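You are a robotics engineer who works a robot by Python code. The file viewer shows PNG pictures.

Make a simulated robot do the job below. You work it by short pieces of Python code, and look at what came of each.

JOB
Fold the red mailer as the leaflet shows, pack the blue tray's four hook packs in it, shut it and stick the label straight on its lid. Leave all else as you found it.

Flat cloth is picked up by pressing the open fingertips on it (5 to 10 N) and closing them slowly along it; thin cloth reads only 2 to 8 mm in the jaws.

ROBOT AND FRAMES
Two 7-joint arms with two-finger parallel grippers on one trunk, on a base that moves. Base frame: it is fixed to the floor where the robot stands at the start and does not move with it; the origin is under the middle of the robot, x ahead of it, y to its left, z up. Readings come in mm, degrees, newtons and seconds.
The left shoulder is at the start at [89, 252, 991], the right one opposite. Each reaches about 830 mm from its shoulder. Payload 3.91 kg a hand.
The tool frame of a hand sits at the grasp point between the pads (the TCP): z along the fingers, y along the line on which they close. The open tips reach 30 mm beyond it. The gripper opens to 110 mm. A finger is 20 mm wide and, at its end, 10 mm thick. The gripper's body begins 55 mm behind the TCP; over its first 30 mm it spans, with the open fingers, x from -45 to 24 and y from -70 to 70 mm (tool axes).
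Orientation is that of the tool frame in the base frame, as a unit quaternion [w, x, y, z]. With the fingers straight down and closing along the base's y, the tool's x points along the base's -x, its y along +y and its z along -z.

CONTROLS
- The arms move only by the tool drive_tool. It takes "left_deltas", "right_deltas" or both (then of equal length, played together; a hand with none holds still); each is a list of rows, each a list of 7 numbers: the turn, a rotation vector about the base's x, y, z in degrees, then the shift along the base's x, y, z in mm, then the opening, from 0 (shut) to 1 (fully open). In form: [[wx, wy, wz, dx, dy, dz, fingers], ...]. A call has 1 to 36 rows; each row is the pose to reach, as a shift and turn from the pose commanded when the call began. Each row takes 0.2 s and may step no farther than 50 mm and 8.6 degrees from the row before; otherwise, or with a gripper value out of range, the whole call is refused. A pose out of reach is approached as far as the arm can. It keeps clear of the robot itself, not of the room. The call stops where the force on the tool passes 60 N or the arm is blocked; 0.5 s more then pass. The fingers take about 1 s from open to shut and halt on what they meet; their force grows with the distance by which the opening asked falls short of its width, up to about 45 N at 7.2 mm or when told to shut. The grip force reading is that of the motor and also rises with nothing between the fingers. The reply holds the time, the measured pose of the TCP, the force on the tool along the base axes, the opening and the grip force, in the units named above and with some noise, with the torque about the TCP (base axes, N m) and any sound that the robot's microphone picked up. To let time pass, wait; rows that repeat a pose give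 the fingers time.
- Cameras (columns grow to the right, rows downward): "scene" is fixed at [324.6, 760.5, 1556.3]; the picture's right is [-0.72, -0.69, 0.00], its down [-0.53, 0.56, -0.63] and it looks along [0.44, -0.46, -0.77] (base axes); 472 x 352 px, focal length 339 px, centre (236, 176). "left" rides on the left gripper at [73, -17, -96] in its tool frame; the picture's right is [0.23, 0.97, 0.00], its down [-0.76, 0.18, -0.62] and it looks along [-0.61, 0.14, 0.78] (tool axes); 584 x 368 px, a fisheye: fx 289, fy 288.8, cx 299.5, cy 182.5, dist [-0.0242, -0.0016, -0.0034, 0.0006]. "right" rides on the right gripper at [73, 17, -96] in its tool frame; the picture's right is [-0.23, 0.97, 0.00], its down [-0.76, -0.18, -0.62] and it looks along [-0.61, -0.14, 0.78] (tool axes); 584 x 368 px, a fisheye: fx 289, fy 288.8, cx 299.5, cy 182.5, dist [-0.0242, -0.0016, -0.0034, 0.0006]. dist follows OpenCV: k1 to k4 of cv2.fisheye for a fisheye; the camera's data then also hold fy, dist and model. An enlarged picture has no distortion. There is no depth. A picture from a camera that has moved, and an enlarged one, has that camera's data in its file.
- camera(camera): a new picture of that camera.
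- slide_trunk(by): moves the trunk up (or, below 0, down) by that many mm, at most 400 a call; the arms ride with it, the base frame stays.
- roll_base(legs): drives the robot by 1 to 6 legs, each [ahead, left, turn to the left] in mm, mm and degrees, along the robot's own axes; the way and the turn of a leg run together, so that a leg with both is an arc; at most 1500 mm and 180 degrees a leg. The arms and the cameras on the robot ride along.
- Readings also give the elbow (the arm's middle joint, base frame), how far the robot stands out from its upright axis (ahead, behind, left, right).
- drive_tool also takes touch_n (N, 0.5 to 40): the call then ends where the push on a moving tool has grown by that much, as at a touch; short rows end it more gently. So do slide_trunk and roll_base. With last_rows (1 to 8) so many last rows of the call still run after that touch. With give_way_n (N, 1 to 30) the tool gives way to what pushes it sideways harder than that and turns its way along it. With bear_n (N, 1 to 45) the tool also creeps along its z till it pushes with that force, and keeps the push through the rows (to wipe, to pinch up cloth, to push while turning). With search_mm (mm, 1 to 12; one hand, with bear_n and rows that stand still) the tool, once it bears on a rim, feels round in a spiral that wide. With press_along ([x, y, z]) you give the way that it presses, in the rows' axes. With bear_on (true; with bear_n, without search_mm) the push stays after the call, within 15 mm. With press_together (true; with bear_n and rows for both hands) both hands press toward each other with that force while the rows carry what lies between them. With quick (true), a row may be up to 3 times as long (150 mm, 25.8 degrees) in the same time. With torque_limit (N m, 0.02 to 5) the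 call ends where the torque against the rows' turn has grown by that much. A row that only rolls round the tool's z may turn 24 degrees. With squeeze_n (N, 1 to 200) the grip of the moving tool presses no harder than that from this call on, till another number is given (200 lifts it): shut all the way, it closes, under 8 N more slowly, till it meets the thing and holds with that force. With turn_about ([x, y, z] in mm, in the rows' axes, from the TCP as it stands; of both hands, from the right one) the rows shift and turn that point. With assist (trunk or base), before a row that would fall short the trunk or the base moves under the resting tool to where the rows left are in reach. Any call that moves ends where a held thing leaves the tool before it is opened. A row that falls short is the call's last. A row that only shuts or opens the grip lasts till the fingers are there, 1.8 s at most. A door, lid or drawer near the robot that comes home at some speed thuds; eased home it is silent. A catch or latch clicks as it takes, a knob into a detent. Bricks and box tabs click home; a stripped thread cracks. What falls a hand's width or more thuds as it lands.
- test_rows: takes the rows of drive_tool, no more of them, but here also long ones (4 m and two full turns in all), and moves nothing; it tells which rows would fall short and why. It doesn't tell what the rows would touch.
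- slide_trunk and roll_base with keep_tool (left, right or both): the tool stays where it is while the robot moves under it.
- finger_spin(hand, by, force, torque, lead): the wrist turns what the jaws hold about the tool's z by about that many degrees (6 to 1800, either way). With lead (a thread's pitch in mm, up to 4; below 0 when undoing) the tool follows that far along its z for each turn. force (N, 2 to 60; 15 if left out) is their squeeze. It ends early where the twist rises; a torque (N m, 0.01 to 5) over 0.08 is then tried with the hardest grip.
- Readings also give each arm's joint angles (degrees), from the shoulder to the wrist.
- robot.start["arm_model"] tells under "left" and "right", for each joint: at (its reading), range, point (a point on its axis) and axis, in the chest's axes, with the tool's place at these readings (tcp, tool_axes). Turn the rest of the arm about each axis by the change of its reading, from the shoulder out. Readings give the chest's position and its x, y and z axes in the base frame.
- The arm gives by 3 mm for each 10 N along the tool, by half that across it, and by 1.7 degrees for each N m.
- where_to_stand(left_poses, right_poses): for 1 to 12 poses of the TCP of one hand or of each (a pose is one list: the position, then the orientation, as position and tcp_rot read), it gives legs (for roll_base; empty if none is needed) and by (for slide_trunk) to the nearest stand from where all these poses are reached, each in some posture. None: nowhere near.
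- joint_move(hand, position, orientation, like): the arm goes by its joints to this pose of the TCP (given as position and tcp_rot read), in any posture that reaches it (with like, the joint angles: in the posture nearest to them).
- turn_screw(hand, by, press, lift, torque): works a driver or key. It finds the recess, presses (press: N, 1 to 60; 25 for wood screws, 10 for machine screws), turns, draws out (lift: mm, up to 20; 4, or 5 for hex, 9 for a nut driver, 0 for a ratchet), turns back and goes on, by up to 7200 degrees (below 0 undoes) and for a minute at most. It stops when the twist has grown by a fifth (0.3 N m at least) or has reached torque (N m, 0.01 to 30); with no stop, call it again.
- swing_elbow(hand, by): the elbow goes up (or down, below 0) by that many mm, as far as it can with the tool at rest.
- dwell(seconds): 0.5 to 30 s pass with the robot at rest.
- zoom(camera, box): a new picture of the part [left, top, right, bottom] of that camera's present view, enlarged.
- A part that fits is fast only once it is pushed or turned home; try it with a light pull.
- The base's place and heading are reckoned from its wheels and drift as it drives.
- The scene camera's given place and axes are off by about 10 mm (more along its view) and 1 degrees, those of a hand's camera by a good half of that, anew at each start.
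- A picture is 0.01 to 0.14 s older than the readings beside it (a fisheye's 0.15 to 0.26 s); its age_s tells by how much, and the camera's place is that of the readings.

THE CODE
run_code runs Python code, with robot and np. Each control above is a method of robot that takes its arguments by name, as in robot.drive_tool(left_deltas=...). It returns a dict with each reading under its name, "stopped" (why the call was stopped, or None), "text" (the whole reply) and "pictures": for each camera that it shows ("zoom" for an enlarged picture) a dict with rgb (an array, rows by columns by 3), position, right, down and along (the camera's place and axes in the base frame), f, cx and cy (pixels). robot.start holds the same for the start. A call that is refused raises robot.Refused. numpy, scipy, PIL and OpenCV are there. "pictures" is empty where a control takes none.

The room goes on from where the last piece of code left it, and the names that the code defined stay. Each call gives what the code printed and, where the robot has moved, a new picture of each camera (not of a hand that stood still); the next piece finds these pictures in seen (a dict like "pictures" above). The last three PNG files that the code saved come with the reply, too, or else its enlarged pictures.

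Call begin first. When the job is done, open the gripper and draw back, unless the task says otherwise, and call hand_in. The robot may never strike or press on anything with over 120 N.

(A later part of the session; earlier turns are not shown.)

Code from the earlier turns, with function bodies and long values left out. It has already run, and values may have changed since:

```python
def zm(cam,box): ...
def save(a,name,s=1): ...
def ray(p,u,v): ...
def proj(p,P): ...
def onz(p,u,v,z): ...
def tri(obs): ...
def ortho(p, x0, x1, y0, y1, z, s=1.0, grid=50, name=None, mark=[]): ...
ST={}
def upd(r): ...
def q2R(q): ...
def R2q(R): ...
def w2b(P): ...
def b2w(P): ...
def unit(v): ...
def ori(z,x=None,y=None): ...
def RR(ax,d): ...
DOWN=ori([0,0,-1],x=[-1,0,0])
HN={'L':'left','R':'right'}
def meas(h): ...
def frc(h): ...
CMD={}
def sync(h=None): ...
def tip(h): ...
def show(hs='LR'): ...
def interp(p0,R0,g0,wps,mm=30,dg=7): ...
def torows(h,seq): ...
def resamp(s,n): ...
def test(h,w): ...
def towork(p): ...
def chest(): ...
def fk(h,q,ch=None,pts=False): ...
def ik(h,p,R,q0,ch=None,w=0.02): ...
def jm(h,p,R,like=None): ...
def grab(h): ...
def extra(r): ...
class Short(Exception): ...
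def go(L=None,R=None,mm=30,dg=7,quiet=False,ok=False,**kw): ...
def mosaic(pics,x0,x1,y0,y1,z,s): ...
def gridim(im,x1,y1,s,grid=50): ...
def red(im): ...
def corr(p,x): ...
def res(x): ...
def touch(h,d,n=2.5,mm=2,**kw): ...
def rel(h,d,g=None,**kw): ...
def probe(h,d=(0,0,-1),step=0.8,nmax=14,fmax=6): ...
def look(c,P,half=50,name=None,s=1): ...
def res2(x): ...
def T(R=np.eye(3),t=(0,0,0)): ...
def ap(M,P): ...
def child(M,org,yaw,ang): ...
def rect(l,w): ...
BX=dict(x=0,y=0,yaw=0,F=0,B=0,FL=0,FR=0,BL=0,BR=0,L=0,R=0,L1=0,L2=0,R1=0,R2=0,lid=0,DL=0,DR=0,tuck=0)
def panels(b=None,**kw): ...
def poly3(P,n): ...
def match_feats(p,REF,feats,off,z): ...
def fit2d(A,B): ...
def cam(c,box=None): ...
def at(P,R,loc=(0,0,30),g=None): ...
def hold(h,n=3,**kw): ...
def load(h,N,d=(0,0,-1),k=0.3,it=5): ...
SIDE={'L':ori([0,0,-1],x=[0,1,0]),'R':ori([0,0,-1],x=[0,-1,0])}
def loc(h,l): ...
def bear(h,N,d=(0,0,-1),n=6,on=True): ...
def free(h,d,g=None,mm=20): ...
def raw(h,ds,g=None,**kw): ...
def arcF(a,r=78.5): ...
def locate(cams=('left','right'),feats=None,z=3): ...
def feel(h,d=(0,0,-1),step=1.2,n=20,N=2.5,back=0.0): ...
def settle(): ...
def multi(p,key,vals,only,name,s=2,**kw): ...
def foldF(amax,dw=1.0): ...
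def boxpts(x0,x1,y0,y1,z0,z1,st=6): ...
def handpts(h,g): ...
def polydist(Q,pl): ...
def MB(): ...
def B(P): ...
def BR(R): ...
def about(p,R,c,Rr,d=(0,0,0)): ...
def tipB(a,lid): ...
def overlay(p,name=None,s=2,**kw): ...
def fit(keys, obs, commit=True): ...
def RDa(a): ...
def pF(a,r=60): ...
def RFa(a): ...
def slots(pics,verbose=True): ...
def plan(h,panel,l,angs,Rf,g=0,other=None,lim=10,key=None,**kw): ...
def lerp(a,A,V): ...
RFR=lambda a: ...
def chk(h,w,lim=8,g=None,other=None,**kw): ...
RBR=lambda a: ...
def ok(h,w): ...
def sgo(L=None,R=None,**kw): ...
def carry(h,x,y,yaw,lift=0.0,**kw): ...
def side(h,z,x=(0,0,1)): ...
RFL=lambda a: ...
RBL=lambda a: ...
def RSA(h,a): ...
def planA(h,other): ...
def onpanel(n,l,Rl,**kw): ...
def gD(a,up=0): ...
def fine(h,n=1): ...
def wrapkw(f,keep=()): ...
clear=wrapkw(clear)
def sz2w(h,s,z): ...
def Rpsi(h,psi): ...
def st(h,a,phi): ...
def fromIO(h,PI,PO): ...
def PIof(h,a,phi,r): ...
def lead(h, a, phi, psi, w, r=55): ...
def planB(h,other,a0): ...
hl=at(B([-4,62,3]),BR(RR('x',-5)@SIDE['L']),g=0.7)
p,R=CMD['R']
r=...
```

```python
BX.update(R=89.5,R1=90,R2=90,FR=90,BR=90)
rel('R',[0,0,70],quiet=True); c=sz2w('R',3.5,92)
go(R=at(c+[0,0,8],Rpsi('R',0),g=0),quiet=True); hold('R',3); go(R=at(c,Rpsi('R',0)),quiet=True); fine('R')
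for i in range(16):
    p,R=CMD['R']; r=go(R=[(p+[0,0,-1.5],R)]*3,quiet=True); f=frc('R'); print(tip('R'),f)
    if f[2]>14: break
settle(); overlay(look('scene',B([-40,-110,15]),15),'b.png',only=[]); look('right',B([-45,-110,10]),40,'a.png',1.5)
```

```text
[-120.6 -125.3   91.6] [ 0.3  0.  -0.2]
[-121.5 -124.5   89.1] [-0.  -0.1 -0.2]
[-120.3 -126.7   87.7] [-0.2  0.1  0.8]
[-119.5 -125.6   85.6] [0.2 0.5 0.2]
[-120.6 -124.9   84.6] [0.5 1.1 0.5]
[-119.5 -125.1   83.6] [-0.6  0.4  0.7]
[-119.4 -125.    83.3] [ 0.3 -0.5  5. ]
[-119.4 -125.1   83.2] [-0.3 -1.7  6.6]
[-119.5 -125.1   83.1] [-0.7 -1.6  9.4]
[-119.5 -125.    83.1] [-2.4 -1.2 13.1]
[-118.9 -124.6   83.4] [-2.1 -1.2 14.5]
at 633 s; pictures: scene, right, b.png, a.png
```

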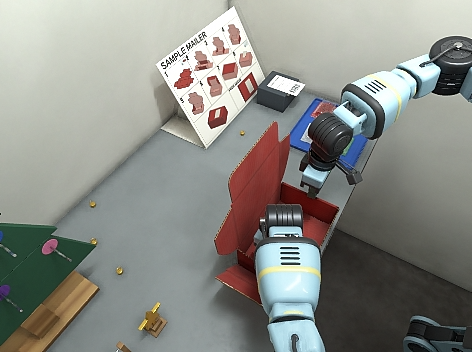

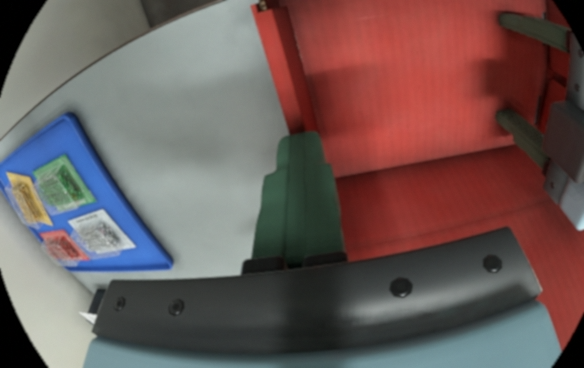

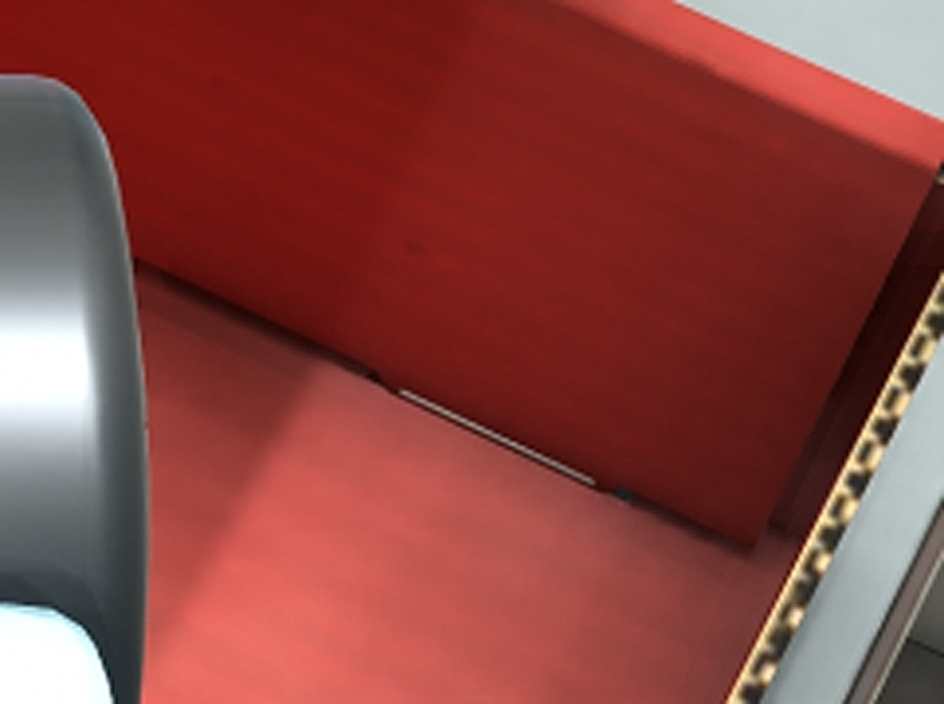

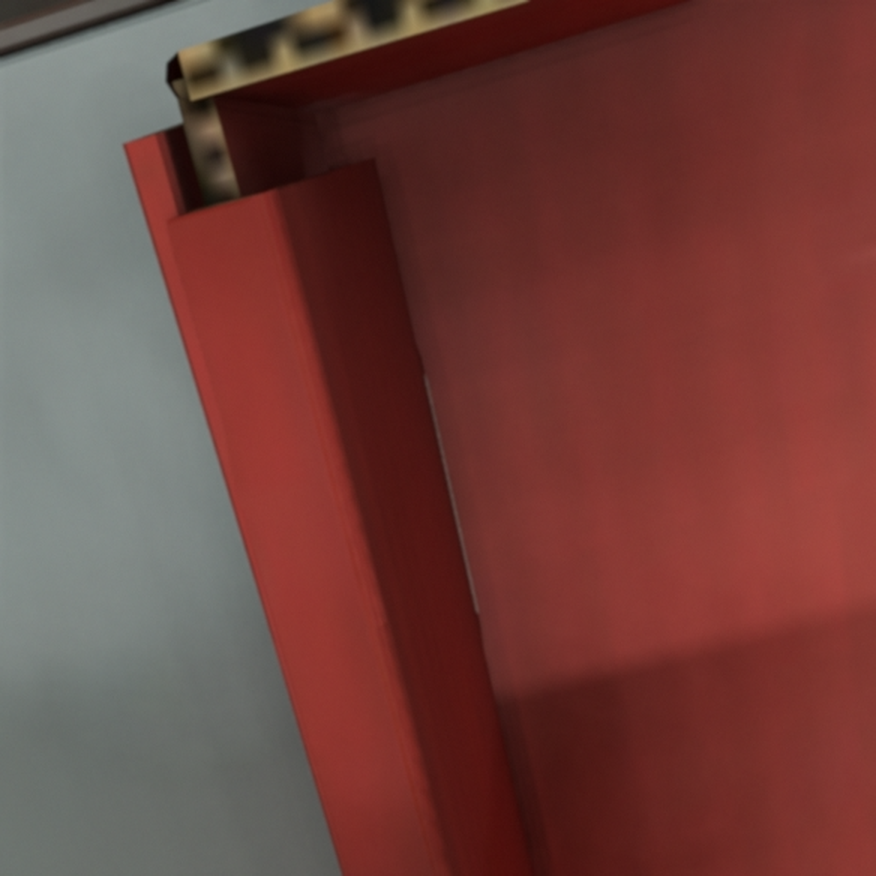

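```python
print(ST['taken'])
free('R',[0,0,40]); free('L',[0,0,60]); sgo(L=[at(B([-10,62,130]),hl[1]),at([-170,120,170],DOWN,g=1)],R=at([-170,-110,170],DOWN,g=1),quiet=True)
settle(); slots(['left','right']); BX.update(F=87)
overlay(cam('left'),'a.png'); overlay(cam('right'),'b.png')
hr=at(B([-4,-55,3]),BR(RR('x',5)@SIDE['R']),g=0.7)
print([s for s in clear('R',*hr) if 'floor' not in s and 'table' not in s])
pB=planB('L',hr,52); pB[0]=((48,0),lead('L',48,0,57,20,r=66)); q0=pB[0][1]
wl=[at([-160,280,190],DOWN,g=0.2),(q0[0]+[0,45,35],q0[1],q0[2]),(q0[0]+[0,18,8],q0[1],q0[2]),q0]; chk('L',wl,other=hr,lim=12); print(ok('L',wl+[q for _,q in pB]))
```

```text
left [ 41.8 112.5] [-0.2 -1.5]
left [-41.8 112.5] [-1.6 -1.6]
right [ 41.8 112.5] [-0.4  0.1]
box [-111.7  -11.2] 0.32 [1.  0.9 0.9]
['body/F 10']
46 0 [-119.2  247.4   93.7] 30 ['f-/L2 0']
62 12 [-118.9  204.2  126.8] 30 ['f-/L2 0']
78 22 [-118.7  154.3  139.4] 35 ['f-/L2 0']
88 28 [-118.5  126.2  132.6] 50 ['f-/L2 0']
89.5 35 [-118.5  126.8  112.9] 90 ['f-/L2 0']
89.5 50 [-118.5  117.6  107.9] 92 ['f-/L2 0']
89.5 63 [-118.4  108.7  104.2] 86 ['f-/L2 0']
89.5 76 [-118.4  100.6   98.2] 78 ['f+/FL -1', 'f+/BL 1', 'f+/L 0', 'f-/L2 -0']
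89.5 90 [-118.3   95.7   92.9] 73 ['f+/FL -1', 'f+/BL 0', 'f+/L 0', 'f-/L2 -0']
89.5 105 [-118.3   91.9   86.8] 66 ['f+/FL -1', 'f+/BL 0', 'f+/L 0', 'f-/L2 0']
89.5 120 [-118.3   89.1   80.9] 57 ['f+/FL -1', 'f+/BL 0', 'f+/L 0', 'f-/L2 0']
89.5 135 [-118.3   85.6   75.4] 48 ['f+/FL -1', 'f+/BL 0', 'f+/L -0', 'f+/L1 0', 'f+/L2 6', 'f-/L2 0']
89.5 148 [-118.3   90.1   65.6] 39 ['f+/FL -1', 'f+/BL -0', 'f+/L -0', 'f+/L1 0', 'f-/L2 -0']
89.5 160 [-118.3   95.1   58.4] 29 ['f+/FL -1', 'f+/BL -0', 'f+/L -0', 'f+/L1 1', 'f-/L2 0']
89.5 170 [-118.4   99.9   54.9] 20 ['f+/FL -1', 'f+/BL -1', 'f+/L -0', 'f+/L1 0', 'f-/L2 0']
   [-119.2  248.8  114.7] ['f-/L2 11']
True
at 640 s; pictures: scene, right, left, a.png, b.png
```

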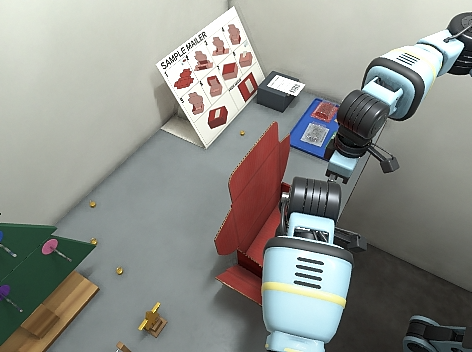

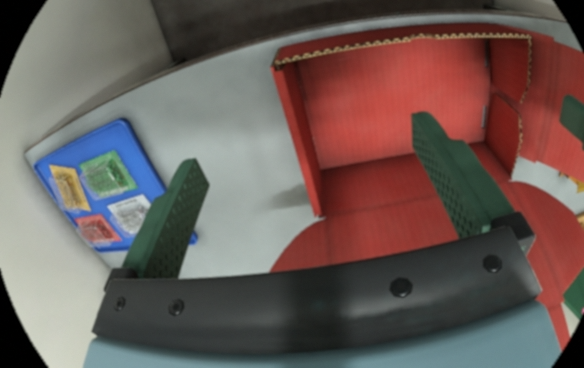

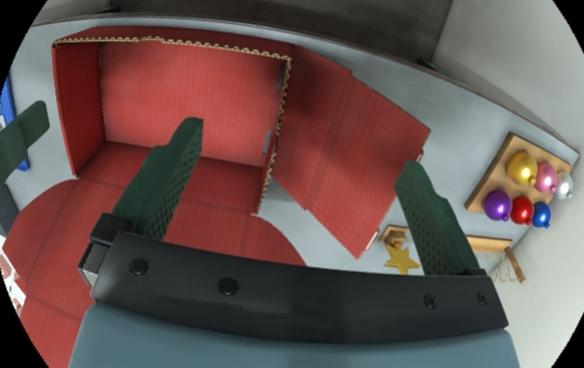

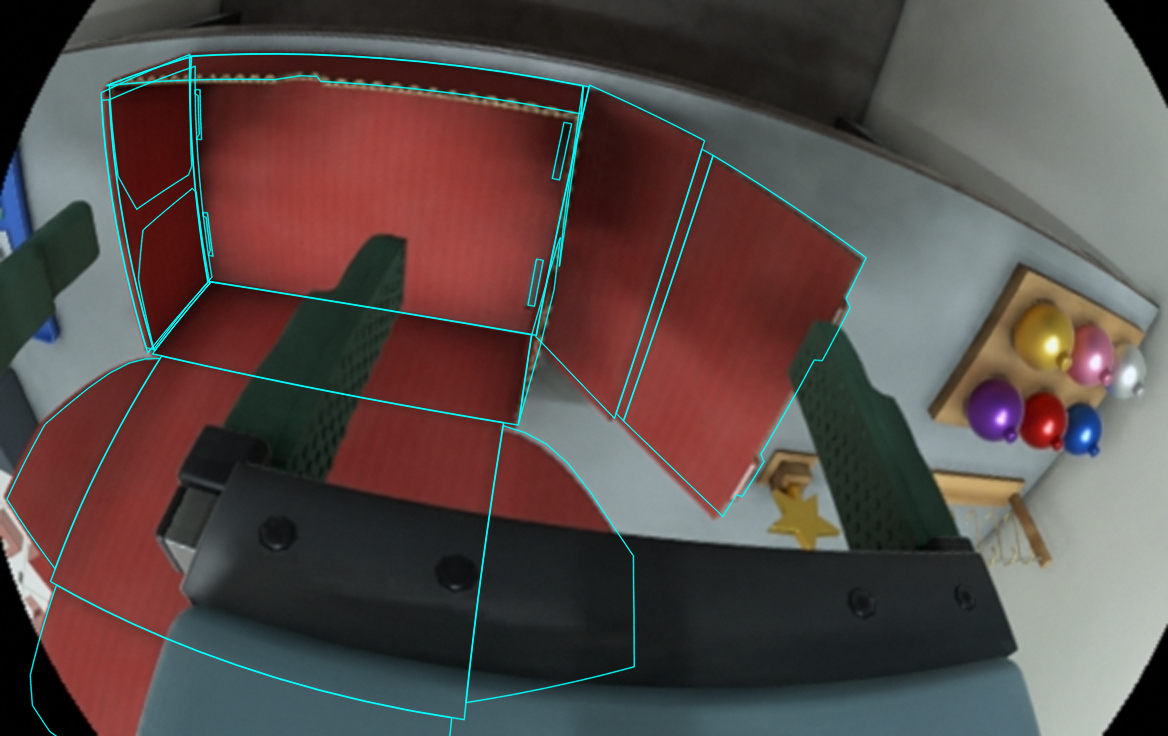

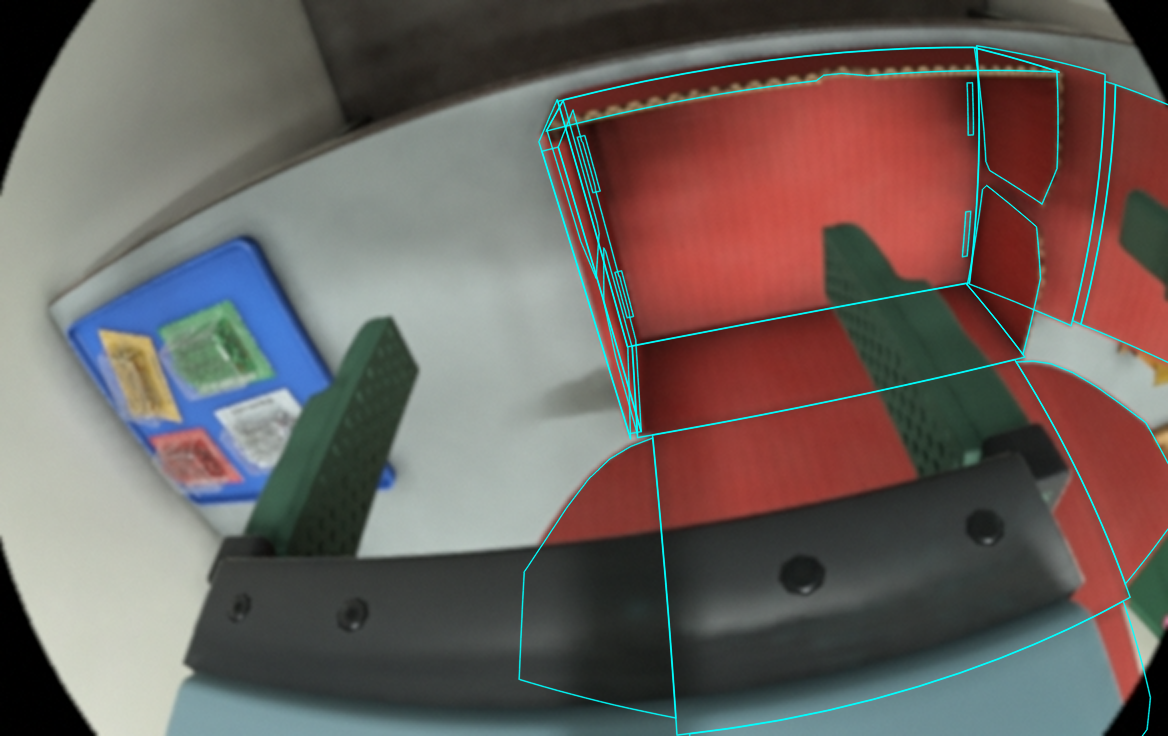

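```python
sgo(L=wl[:1],quiet=True)
sgo(R=[at(B([-10,-55,130]),hr[1],g=0.7),at(B([-4,-55,100]),hr[1]),at(B([-4,-55,9]),hr[1])],quiet=True); bear('R',22,n=8)
sgo(L=wl[1:3],quiet=True,squeeze_n=30); fine('L')
for k,q in pB[:13]:
    go(L=q,mm=7,dg=3,quiet=True); hold('L',2); print(k,frc('L'),ST['left_width'],ST['left_finger_force'])
    if np.linalg.norm(frc('L'))>9: break
settle(); overlay(cam('left'),'a.png',**st('L',*k)); overlay(cam('right'),'b.png',**st('L',*k))
```

```text
R bear tip [-116.7  -65.     3.9] F [-3.1 -3.6 21.8]
(48, 0) [ 0.8  0.3 -0.3] 19.9 0.0
(62, 12) [0.5 0.3 0.4] 30.3 0.1
(78, 22) [-0.   0.4  0.3] 34.2 0.1
(88, 28) [ 0.   1.6 -0.4] 50.1 0.0
(89.5, 35) [0.2 0.8 1.3] 90.2 0.5
(89.5, 50) [0.2 1.4 1.2] 91.9 0.1
(89.5, 63) [0.  1.2 1. ] 85.5 0.1
(89.5, 76) [0.3 1.4 1.7] 77.5 0.2
(89.5, 90) [-0.3 -0.5  2.7] 73.1 0.9
(89.5, 105) [-0.7 -0.9  2. ] 65.4 0.3
(89.5, 120) [-1.2  0.3  2. ] 57.3 0.7
(89.5, 135) [ 0.8 -1.6  3.4] 47.9 0.3
(89.5, 148) [-1.  -0.4  2.1] 39.4 0.6
at 676 s; pictures: scene, right, left, a.png, b.png
```

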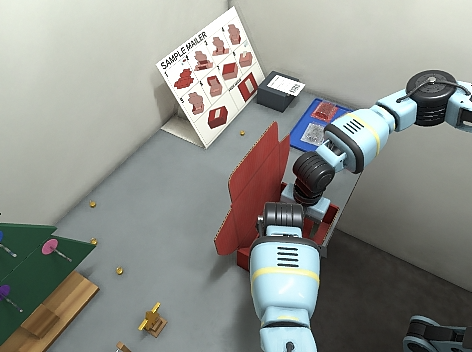

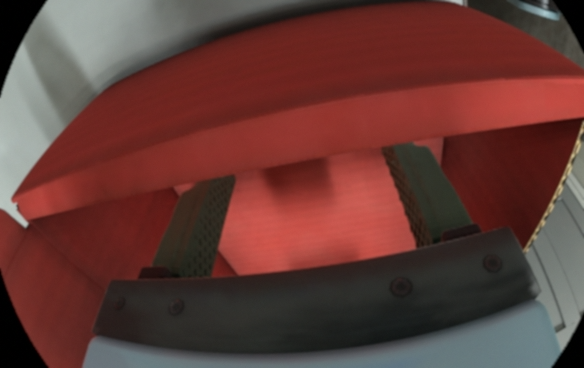

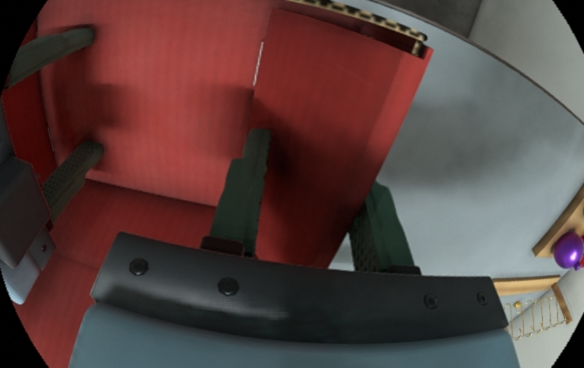

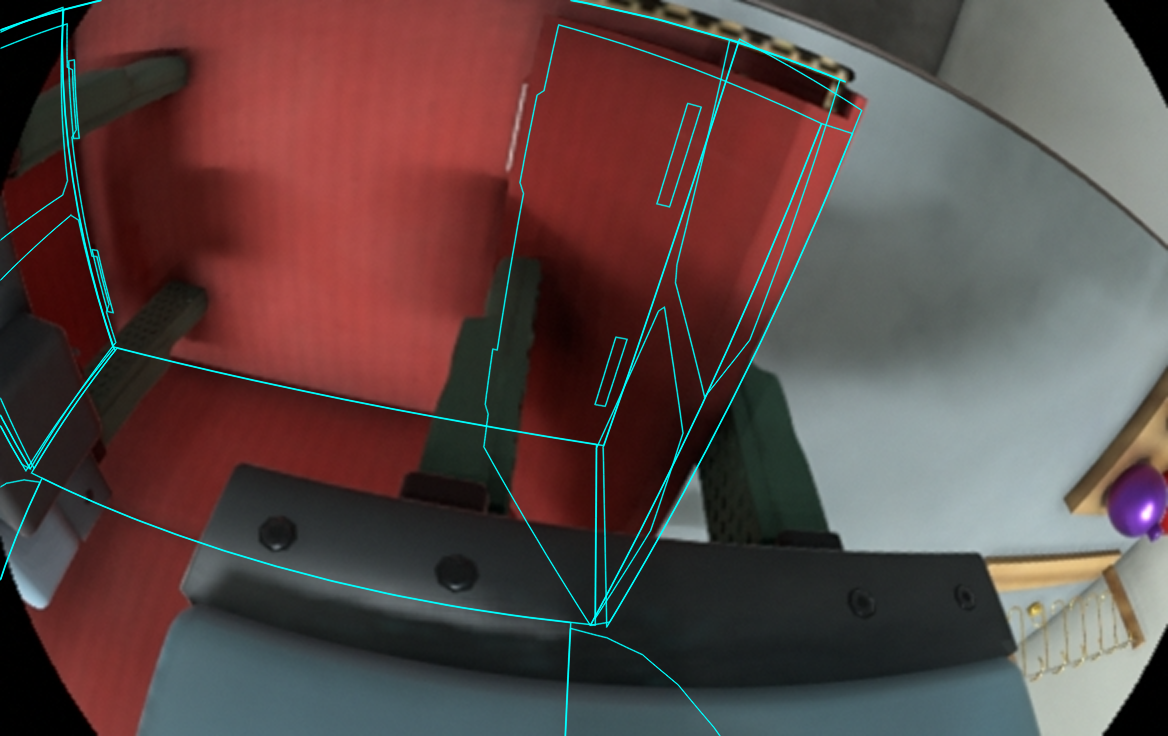

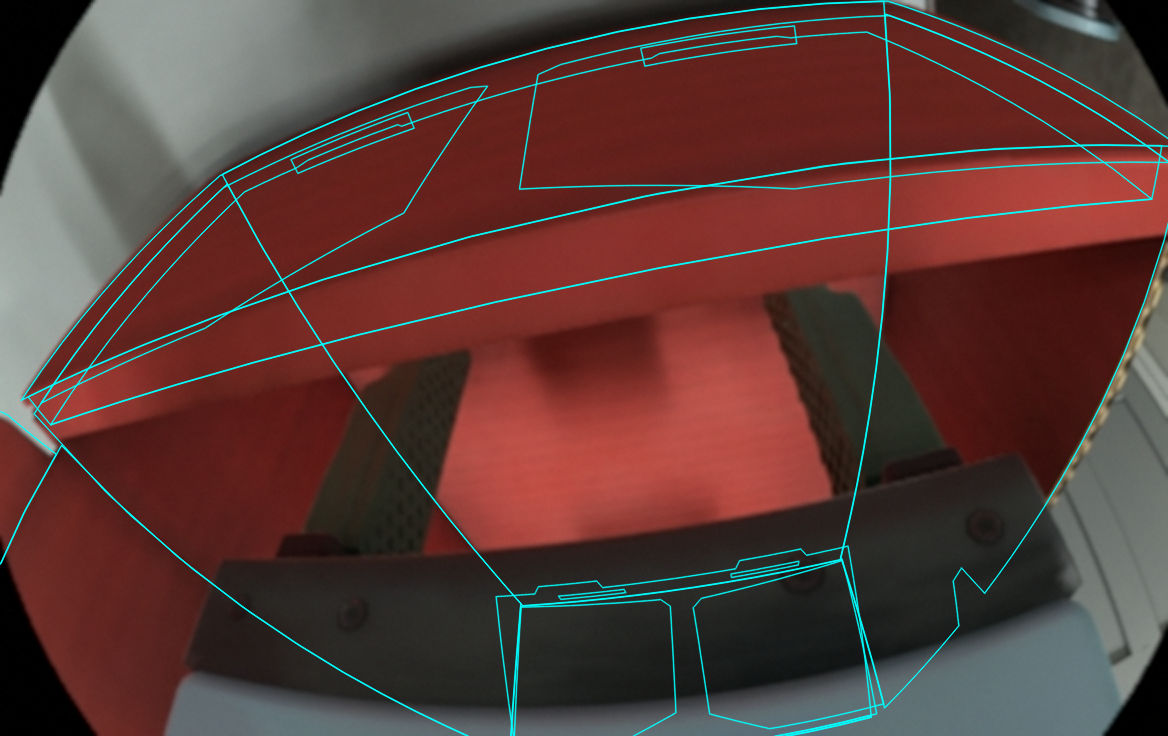

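```python
go(L=pB[13][1],mm=4,quiet=True); hold('L',2); z=PIof('L',89.5,160,58)[1]+1
for w_ in(26,23,20,17,14,11,8,5,0):
    s_=max(w_,10.5)-2
    q=fromIO('L',(s_,z),(-2,z)); r=go(L=[(q[0],q[1],w_/110)]*4,quiet=True,squeeze_n=40); f=frc('L')
    print(w_,tip('L'),f,ST['left_width'],ST['left_finger_force'])
    z+=np.clip((f[2]+2)*0.45,-1.5,2.5) if w_<24 else 0
settle(); look('left',B([-45,110,10]),40,'a.png',1.5)
```

```text
26 [-118.    95.7   29.1] [-0.3 -0.9 -1.9] 25.8 4.5
23 [-117.5   97.3   29.5] [ 0.7 -0.9 -0.4] 24.2 10.2
20 [-118.4   99.2   31.1] [ 1.1 -3.1 -0.3] 22.5 14.1
17 [-119.7   99.6   30.6] [-0.7 -2.6 -2.6] 20.3 23.0
14 [-118.5  100.7   32. ] [ 1.2 -4.9 -0.1] 18.2 25.7
11 [-119.3  102.    31.3] [ 1.2 -4.4 -0.5] 14.8 25.6
8 [-117.7  104.6   32.4] [-0.6  0.  -1.2] 9.5 26.3
5 [-117.7  104.6   32.4] [-0.2  0.4  0. ] 9.4 25.9
0 [-117.7  105.1   32.4] [-1.3  2.6 -2.2] 8.5 36.0
at 687 s; pictures: scene, left, a.png
```

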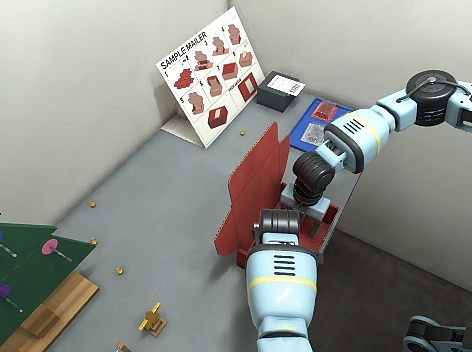

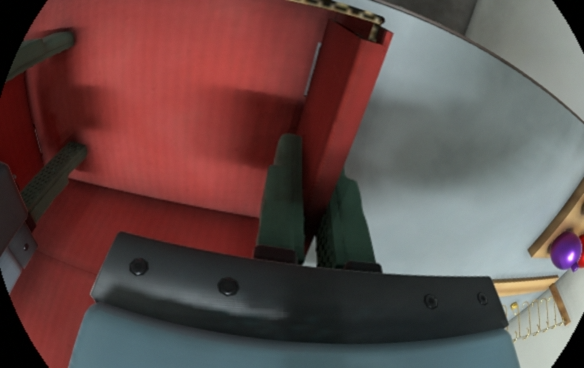

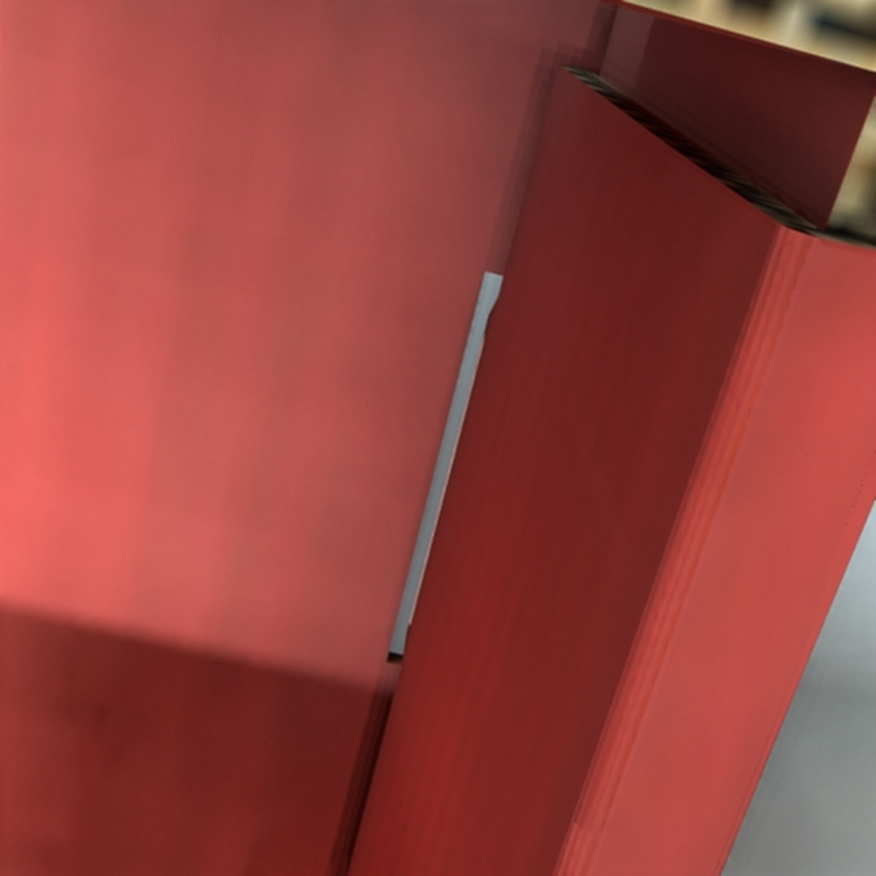

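```python
rel('L',[0,0,-2],quiet=True); hold('L',2); print(frc('L'))
p,R=CMD['L']
for w_ in(14,26): r=go(L=[(p,R,w_/110)]*4,quiet=True); print(w_,frc('L'),ST['left_width'],ST['left_finger_force'])
BX.update(L=89.5,L1=90,L2=90,FL=90,BL=90)
rel('L',[0,0,70],quiet=True); c=sz2w('L',3.5,88)
go(L=at(c+[0,0,12],Rpsi('L',0),g=0),quiet=True); hold('L',3); go(L=at(c,Rpsi('L',0)),quiet=True); fine('L')
feel('L',step=1.5,N=10)
free('L',[0,0,40]); free('R',[0,0,60]); sgo(R=[at(B([-10,-55,130]),hr[1]),at([-150,-70,170],DOWN,g=1)],L=at([-170,240,170],DOWN,g=1),quiet=True)
settle(); overlay(cam('left'),'a.png'); overlay(cam('right'),'b.png'); overlay(look('scene',B([0,0,80]),90),'c.png')
```

```text
[-1.8  2.8 -0.2]
  >> ['heard: click, click']
14 [ 0.  -0.3 -0.4] 13.5 0.1
26 [-0.7  0.   0.3] 25.6 0.1
L feel f 12.0 tip [-118.2  103.5   82.6]
at 707 s; pictures: scene, right, left, a.png, b.png, c.png
```

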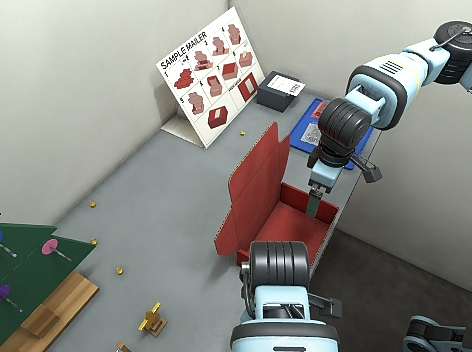

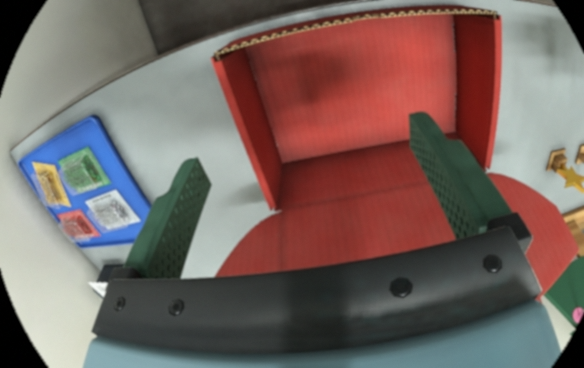

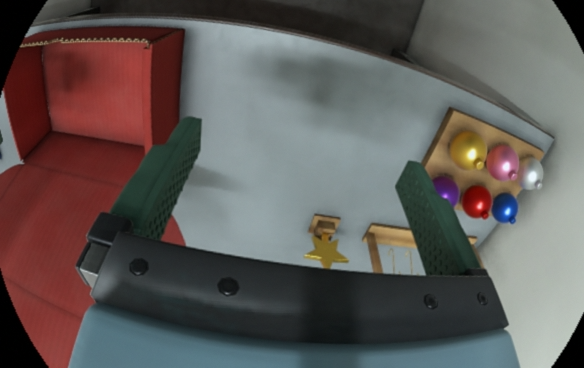

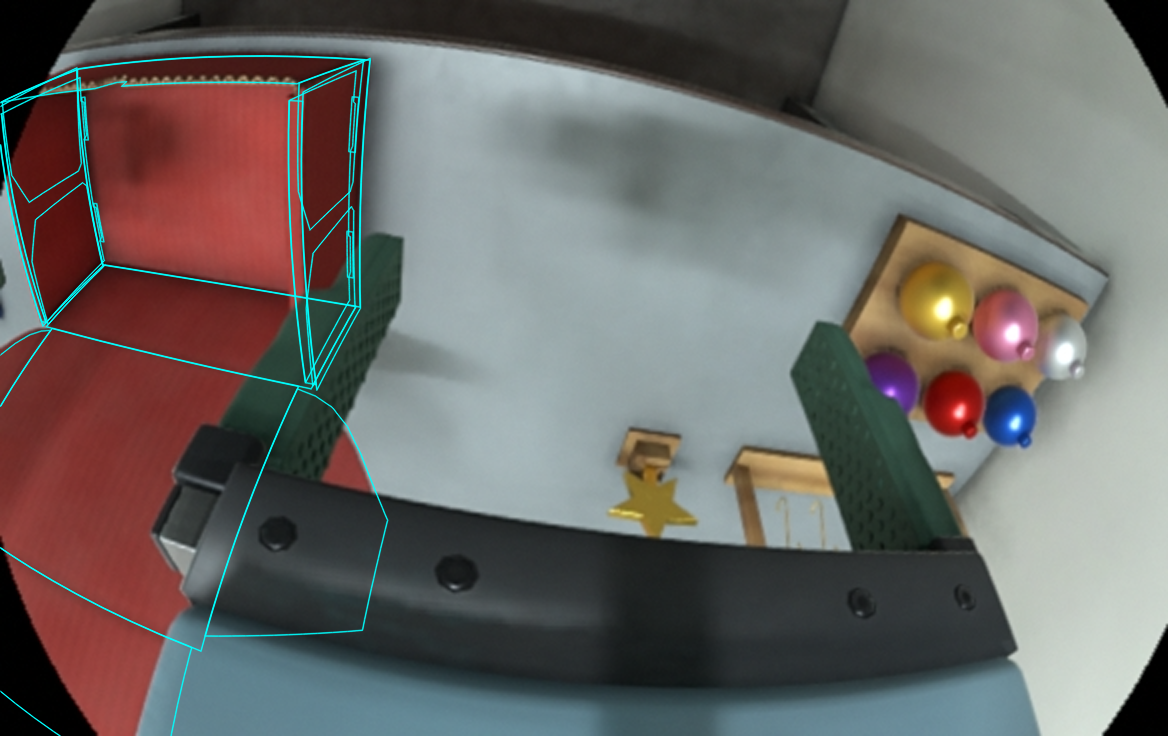

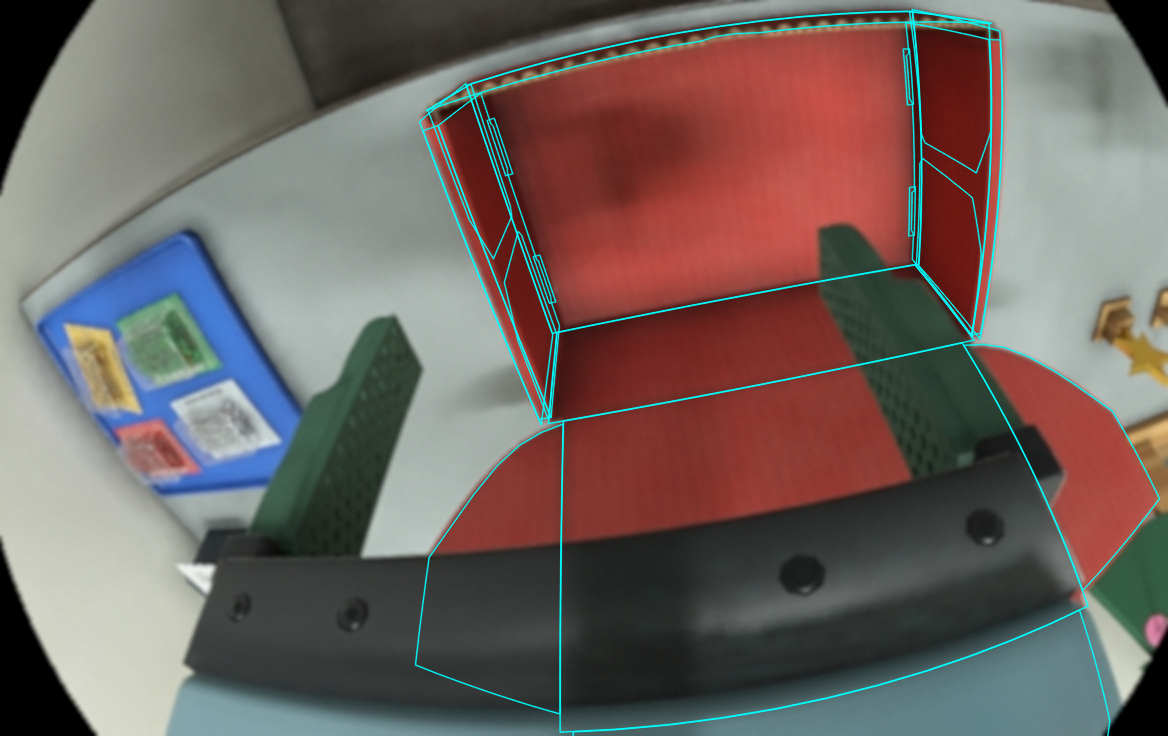

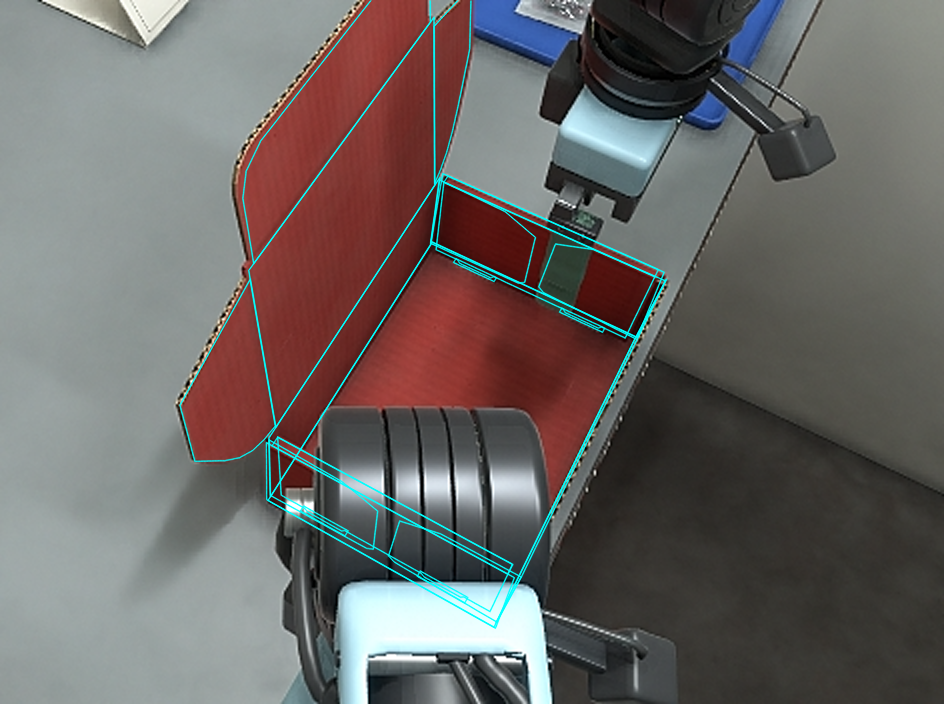

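```python
print([k for k in ST if 'heard' in k], ST.get('heard'))
sgo(R=at([-170,-260,170],DOWN,g=1),quiet=True)
sgo(L=[at(B([-15,0,150]),BR(DOWN),g=1),at(B([-5,-5,45]),BR(DOWN),g=1)],quiet=True); settle()
ims=[]
for sx in(-1,1):
    ims.append(np.hstack([look('left',B([sx*41.75,sy*111,4]),22)['rgb'] for sy in(-1,1)]))
save(np.vstack(ims),'a.png')
```

```text
['heard'] click, click
at 713 s; pictures: scene, right, left, a.png
```

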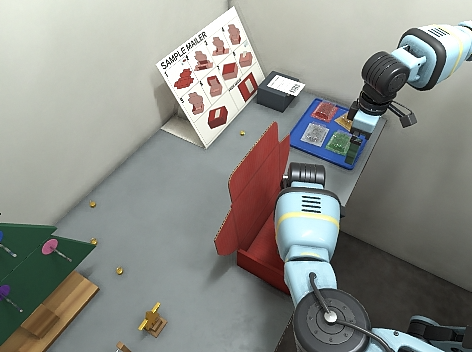

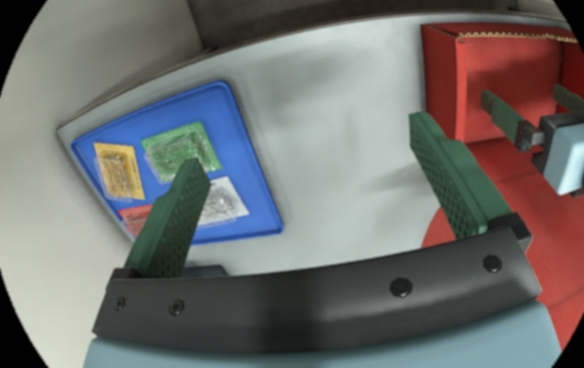

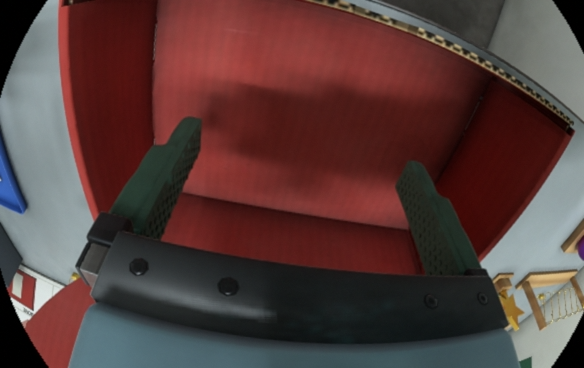

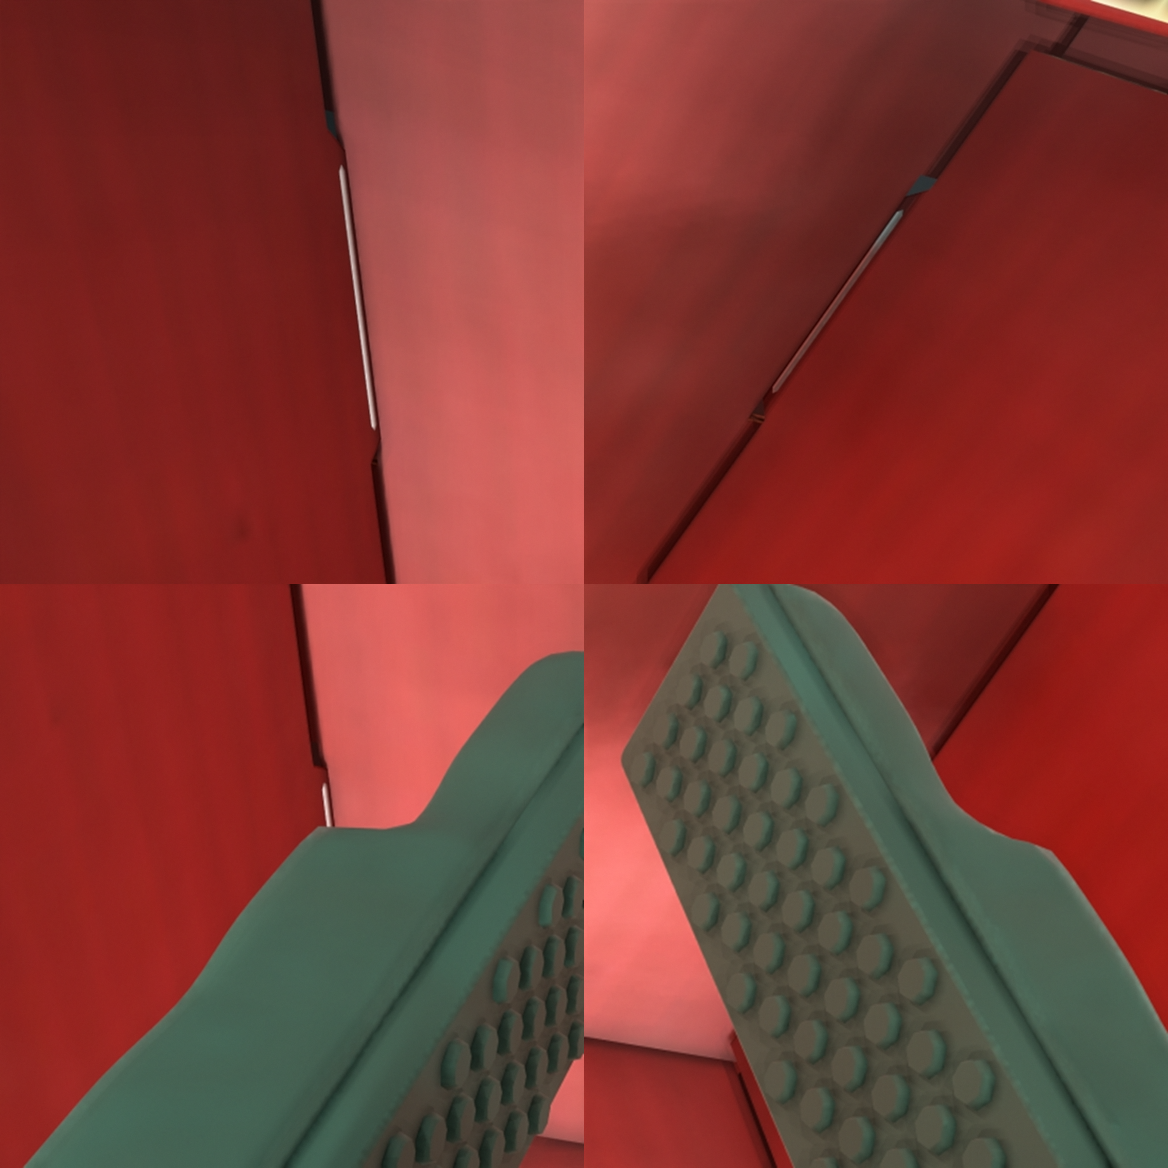

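```python
def settle():
    r=upd(robot.dwell(seconds=0.5))
    if extra(r): print('  >>',extra(r))
def tabview(h,sy):
    return look(HN[h],B([-41.75,sy*111,4]),16)['rgb']
sgo(L=[at(B([-15,0,150]),BR(DOWN),g=1),at([-170,240,170],DOWN)],quiet=True)
q=fromIO('R',(22,24),(-15.5,24))
sgo(R=[(q[0]+[0,0,100],q[1],q[2]),q],quiet=True); fine('R'); settle(); v0=look('scene',B([-41,-110,6]),9)['rgb']; v0b=look('scene',B([41,-110,6]),9)['rgb']
go(R=[(q[0],q[1],14/110)]*3,quiet=True); go(R=[(q[0],q[1],0)]*5,quiet=True,squeeze_n=40); print(tip('R'),frc('R'),ST['right_width'],ST['right_finger_force'])
feel('R',step=1.0,N=4,n=6); settle(); v1=look('scene',B([-41,-110,6]),9)['rgb']; v1b=look('scene',B([41,-110,6]),9)['rgb']
p,R=CMD['R']
for w_ in(14,30): r=go(R=[(p,R,w_/110)]*4,quiet=True); print(w_,frc('R'),ST['right_width'],ST['right_finger_force'])
settle(); v2=look('scene',B([-41,-110,6]),9)['rgb']; v2b=look('scene',B([41,-110,6]),9)['rgb']
save(np.vstack([np.hstack([v0,v1,v2]),np.hstack([v0b,v1b,v2b])]),'a.png')
```

```text
[-116.9 -126.9   24. ] [ 0.4 -0.4 -0.5] 8.6 37.5
R feel f 5.1 tip [-116.9 -126.9   24. ]
14 [ 1.1 -0.2  0.6] 13.7 0.1
30 [-0.3 -0.3 -0.3] 29.6 0.0
at 728 s; pictures: scene, right, left, a.png
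```

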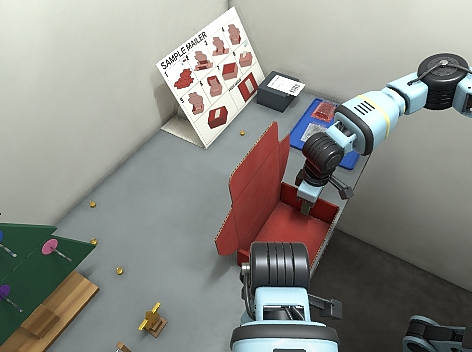

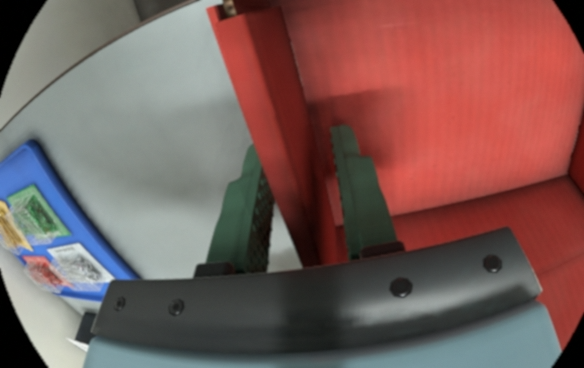

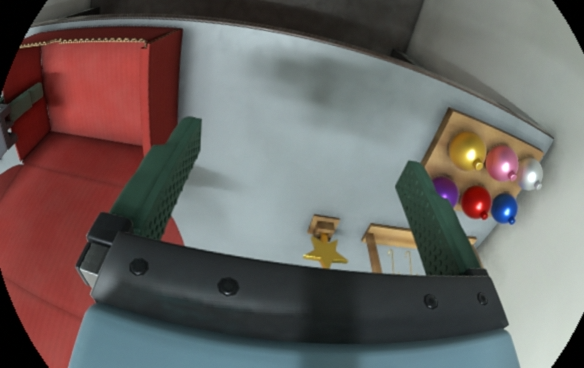

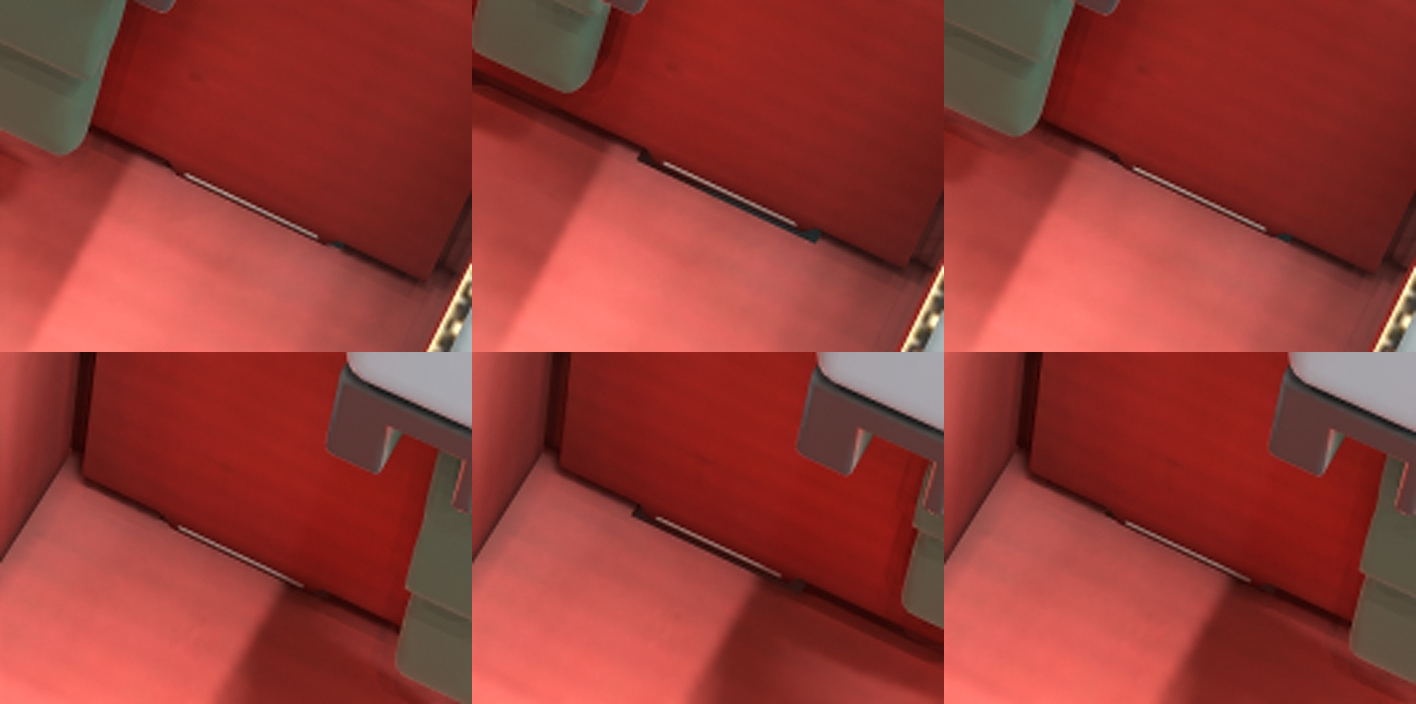

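```python
BX['y']-=1.3
rel('R',[0,0,110],quiet=True)
V={}
for h,sg in(('R',1),('L',-1)):
    o='L' if h=='R' else 'R'
    sgo(**{o:at([-170,sg*260,170],DOWN,g=1)},quiet=True)
    Rv=BR(RR('x',sg*12)@SIDE[h]); w=[at(B([-8,sg*40,150]),Rv,g=0.0),at(B([-8,sg*50,35]),Rv,g=0.0)]
    chk(h,w); sgo(**{h:w},quiet=True); fine(h); settle()
    V[h]=[look(HN[h],B([sx*41.75,sg*111,4]),24) for sx in(-1,1)]
    sgo(**{h:w[0]},quiet=True)
save(np.vstack([np.hstack([v['rgb'] for v in V['R']]),np.hstack([v['rgb'][:,::-1] for v in V['L']])]),'a.png')
```

```text
at 745 s; pictures: scene, right, left, a.png
```

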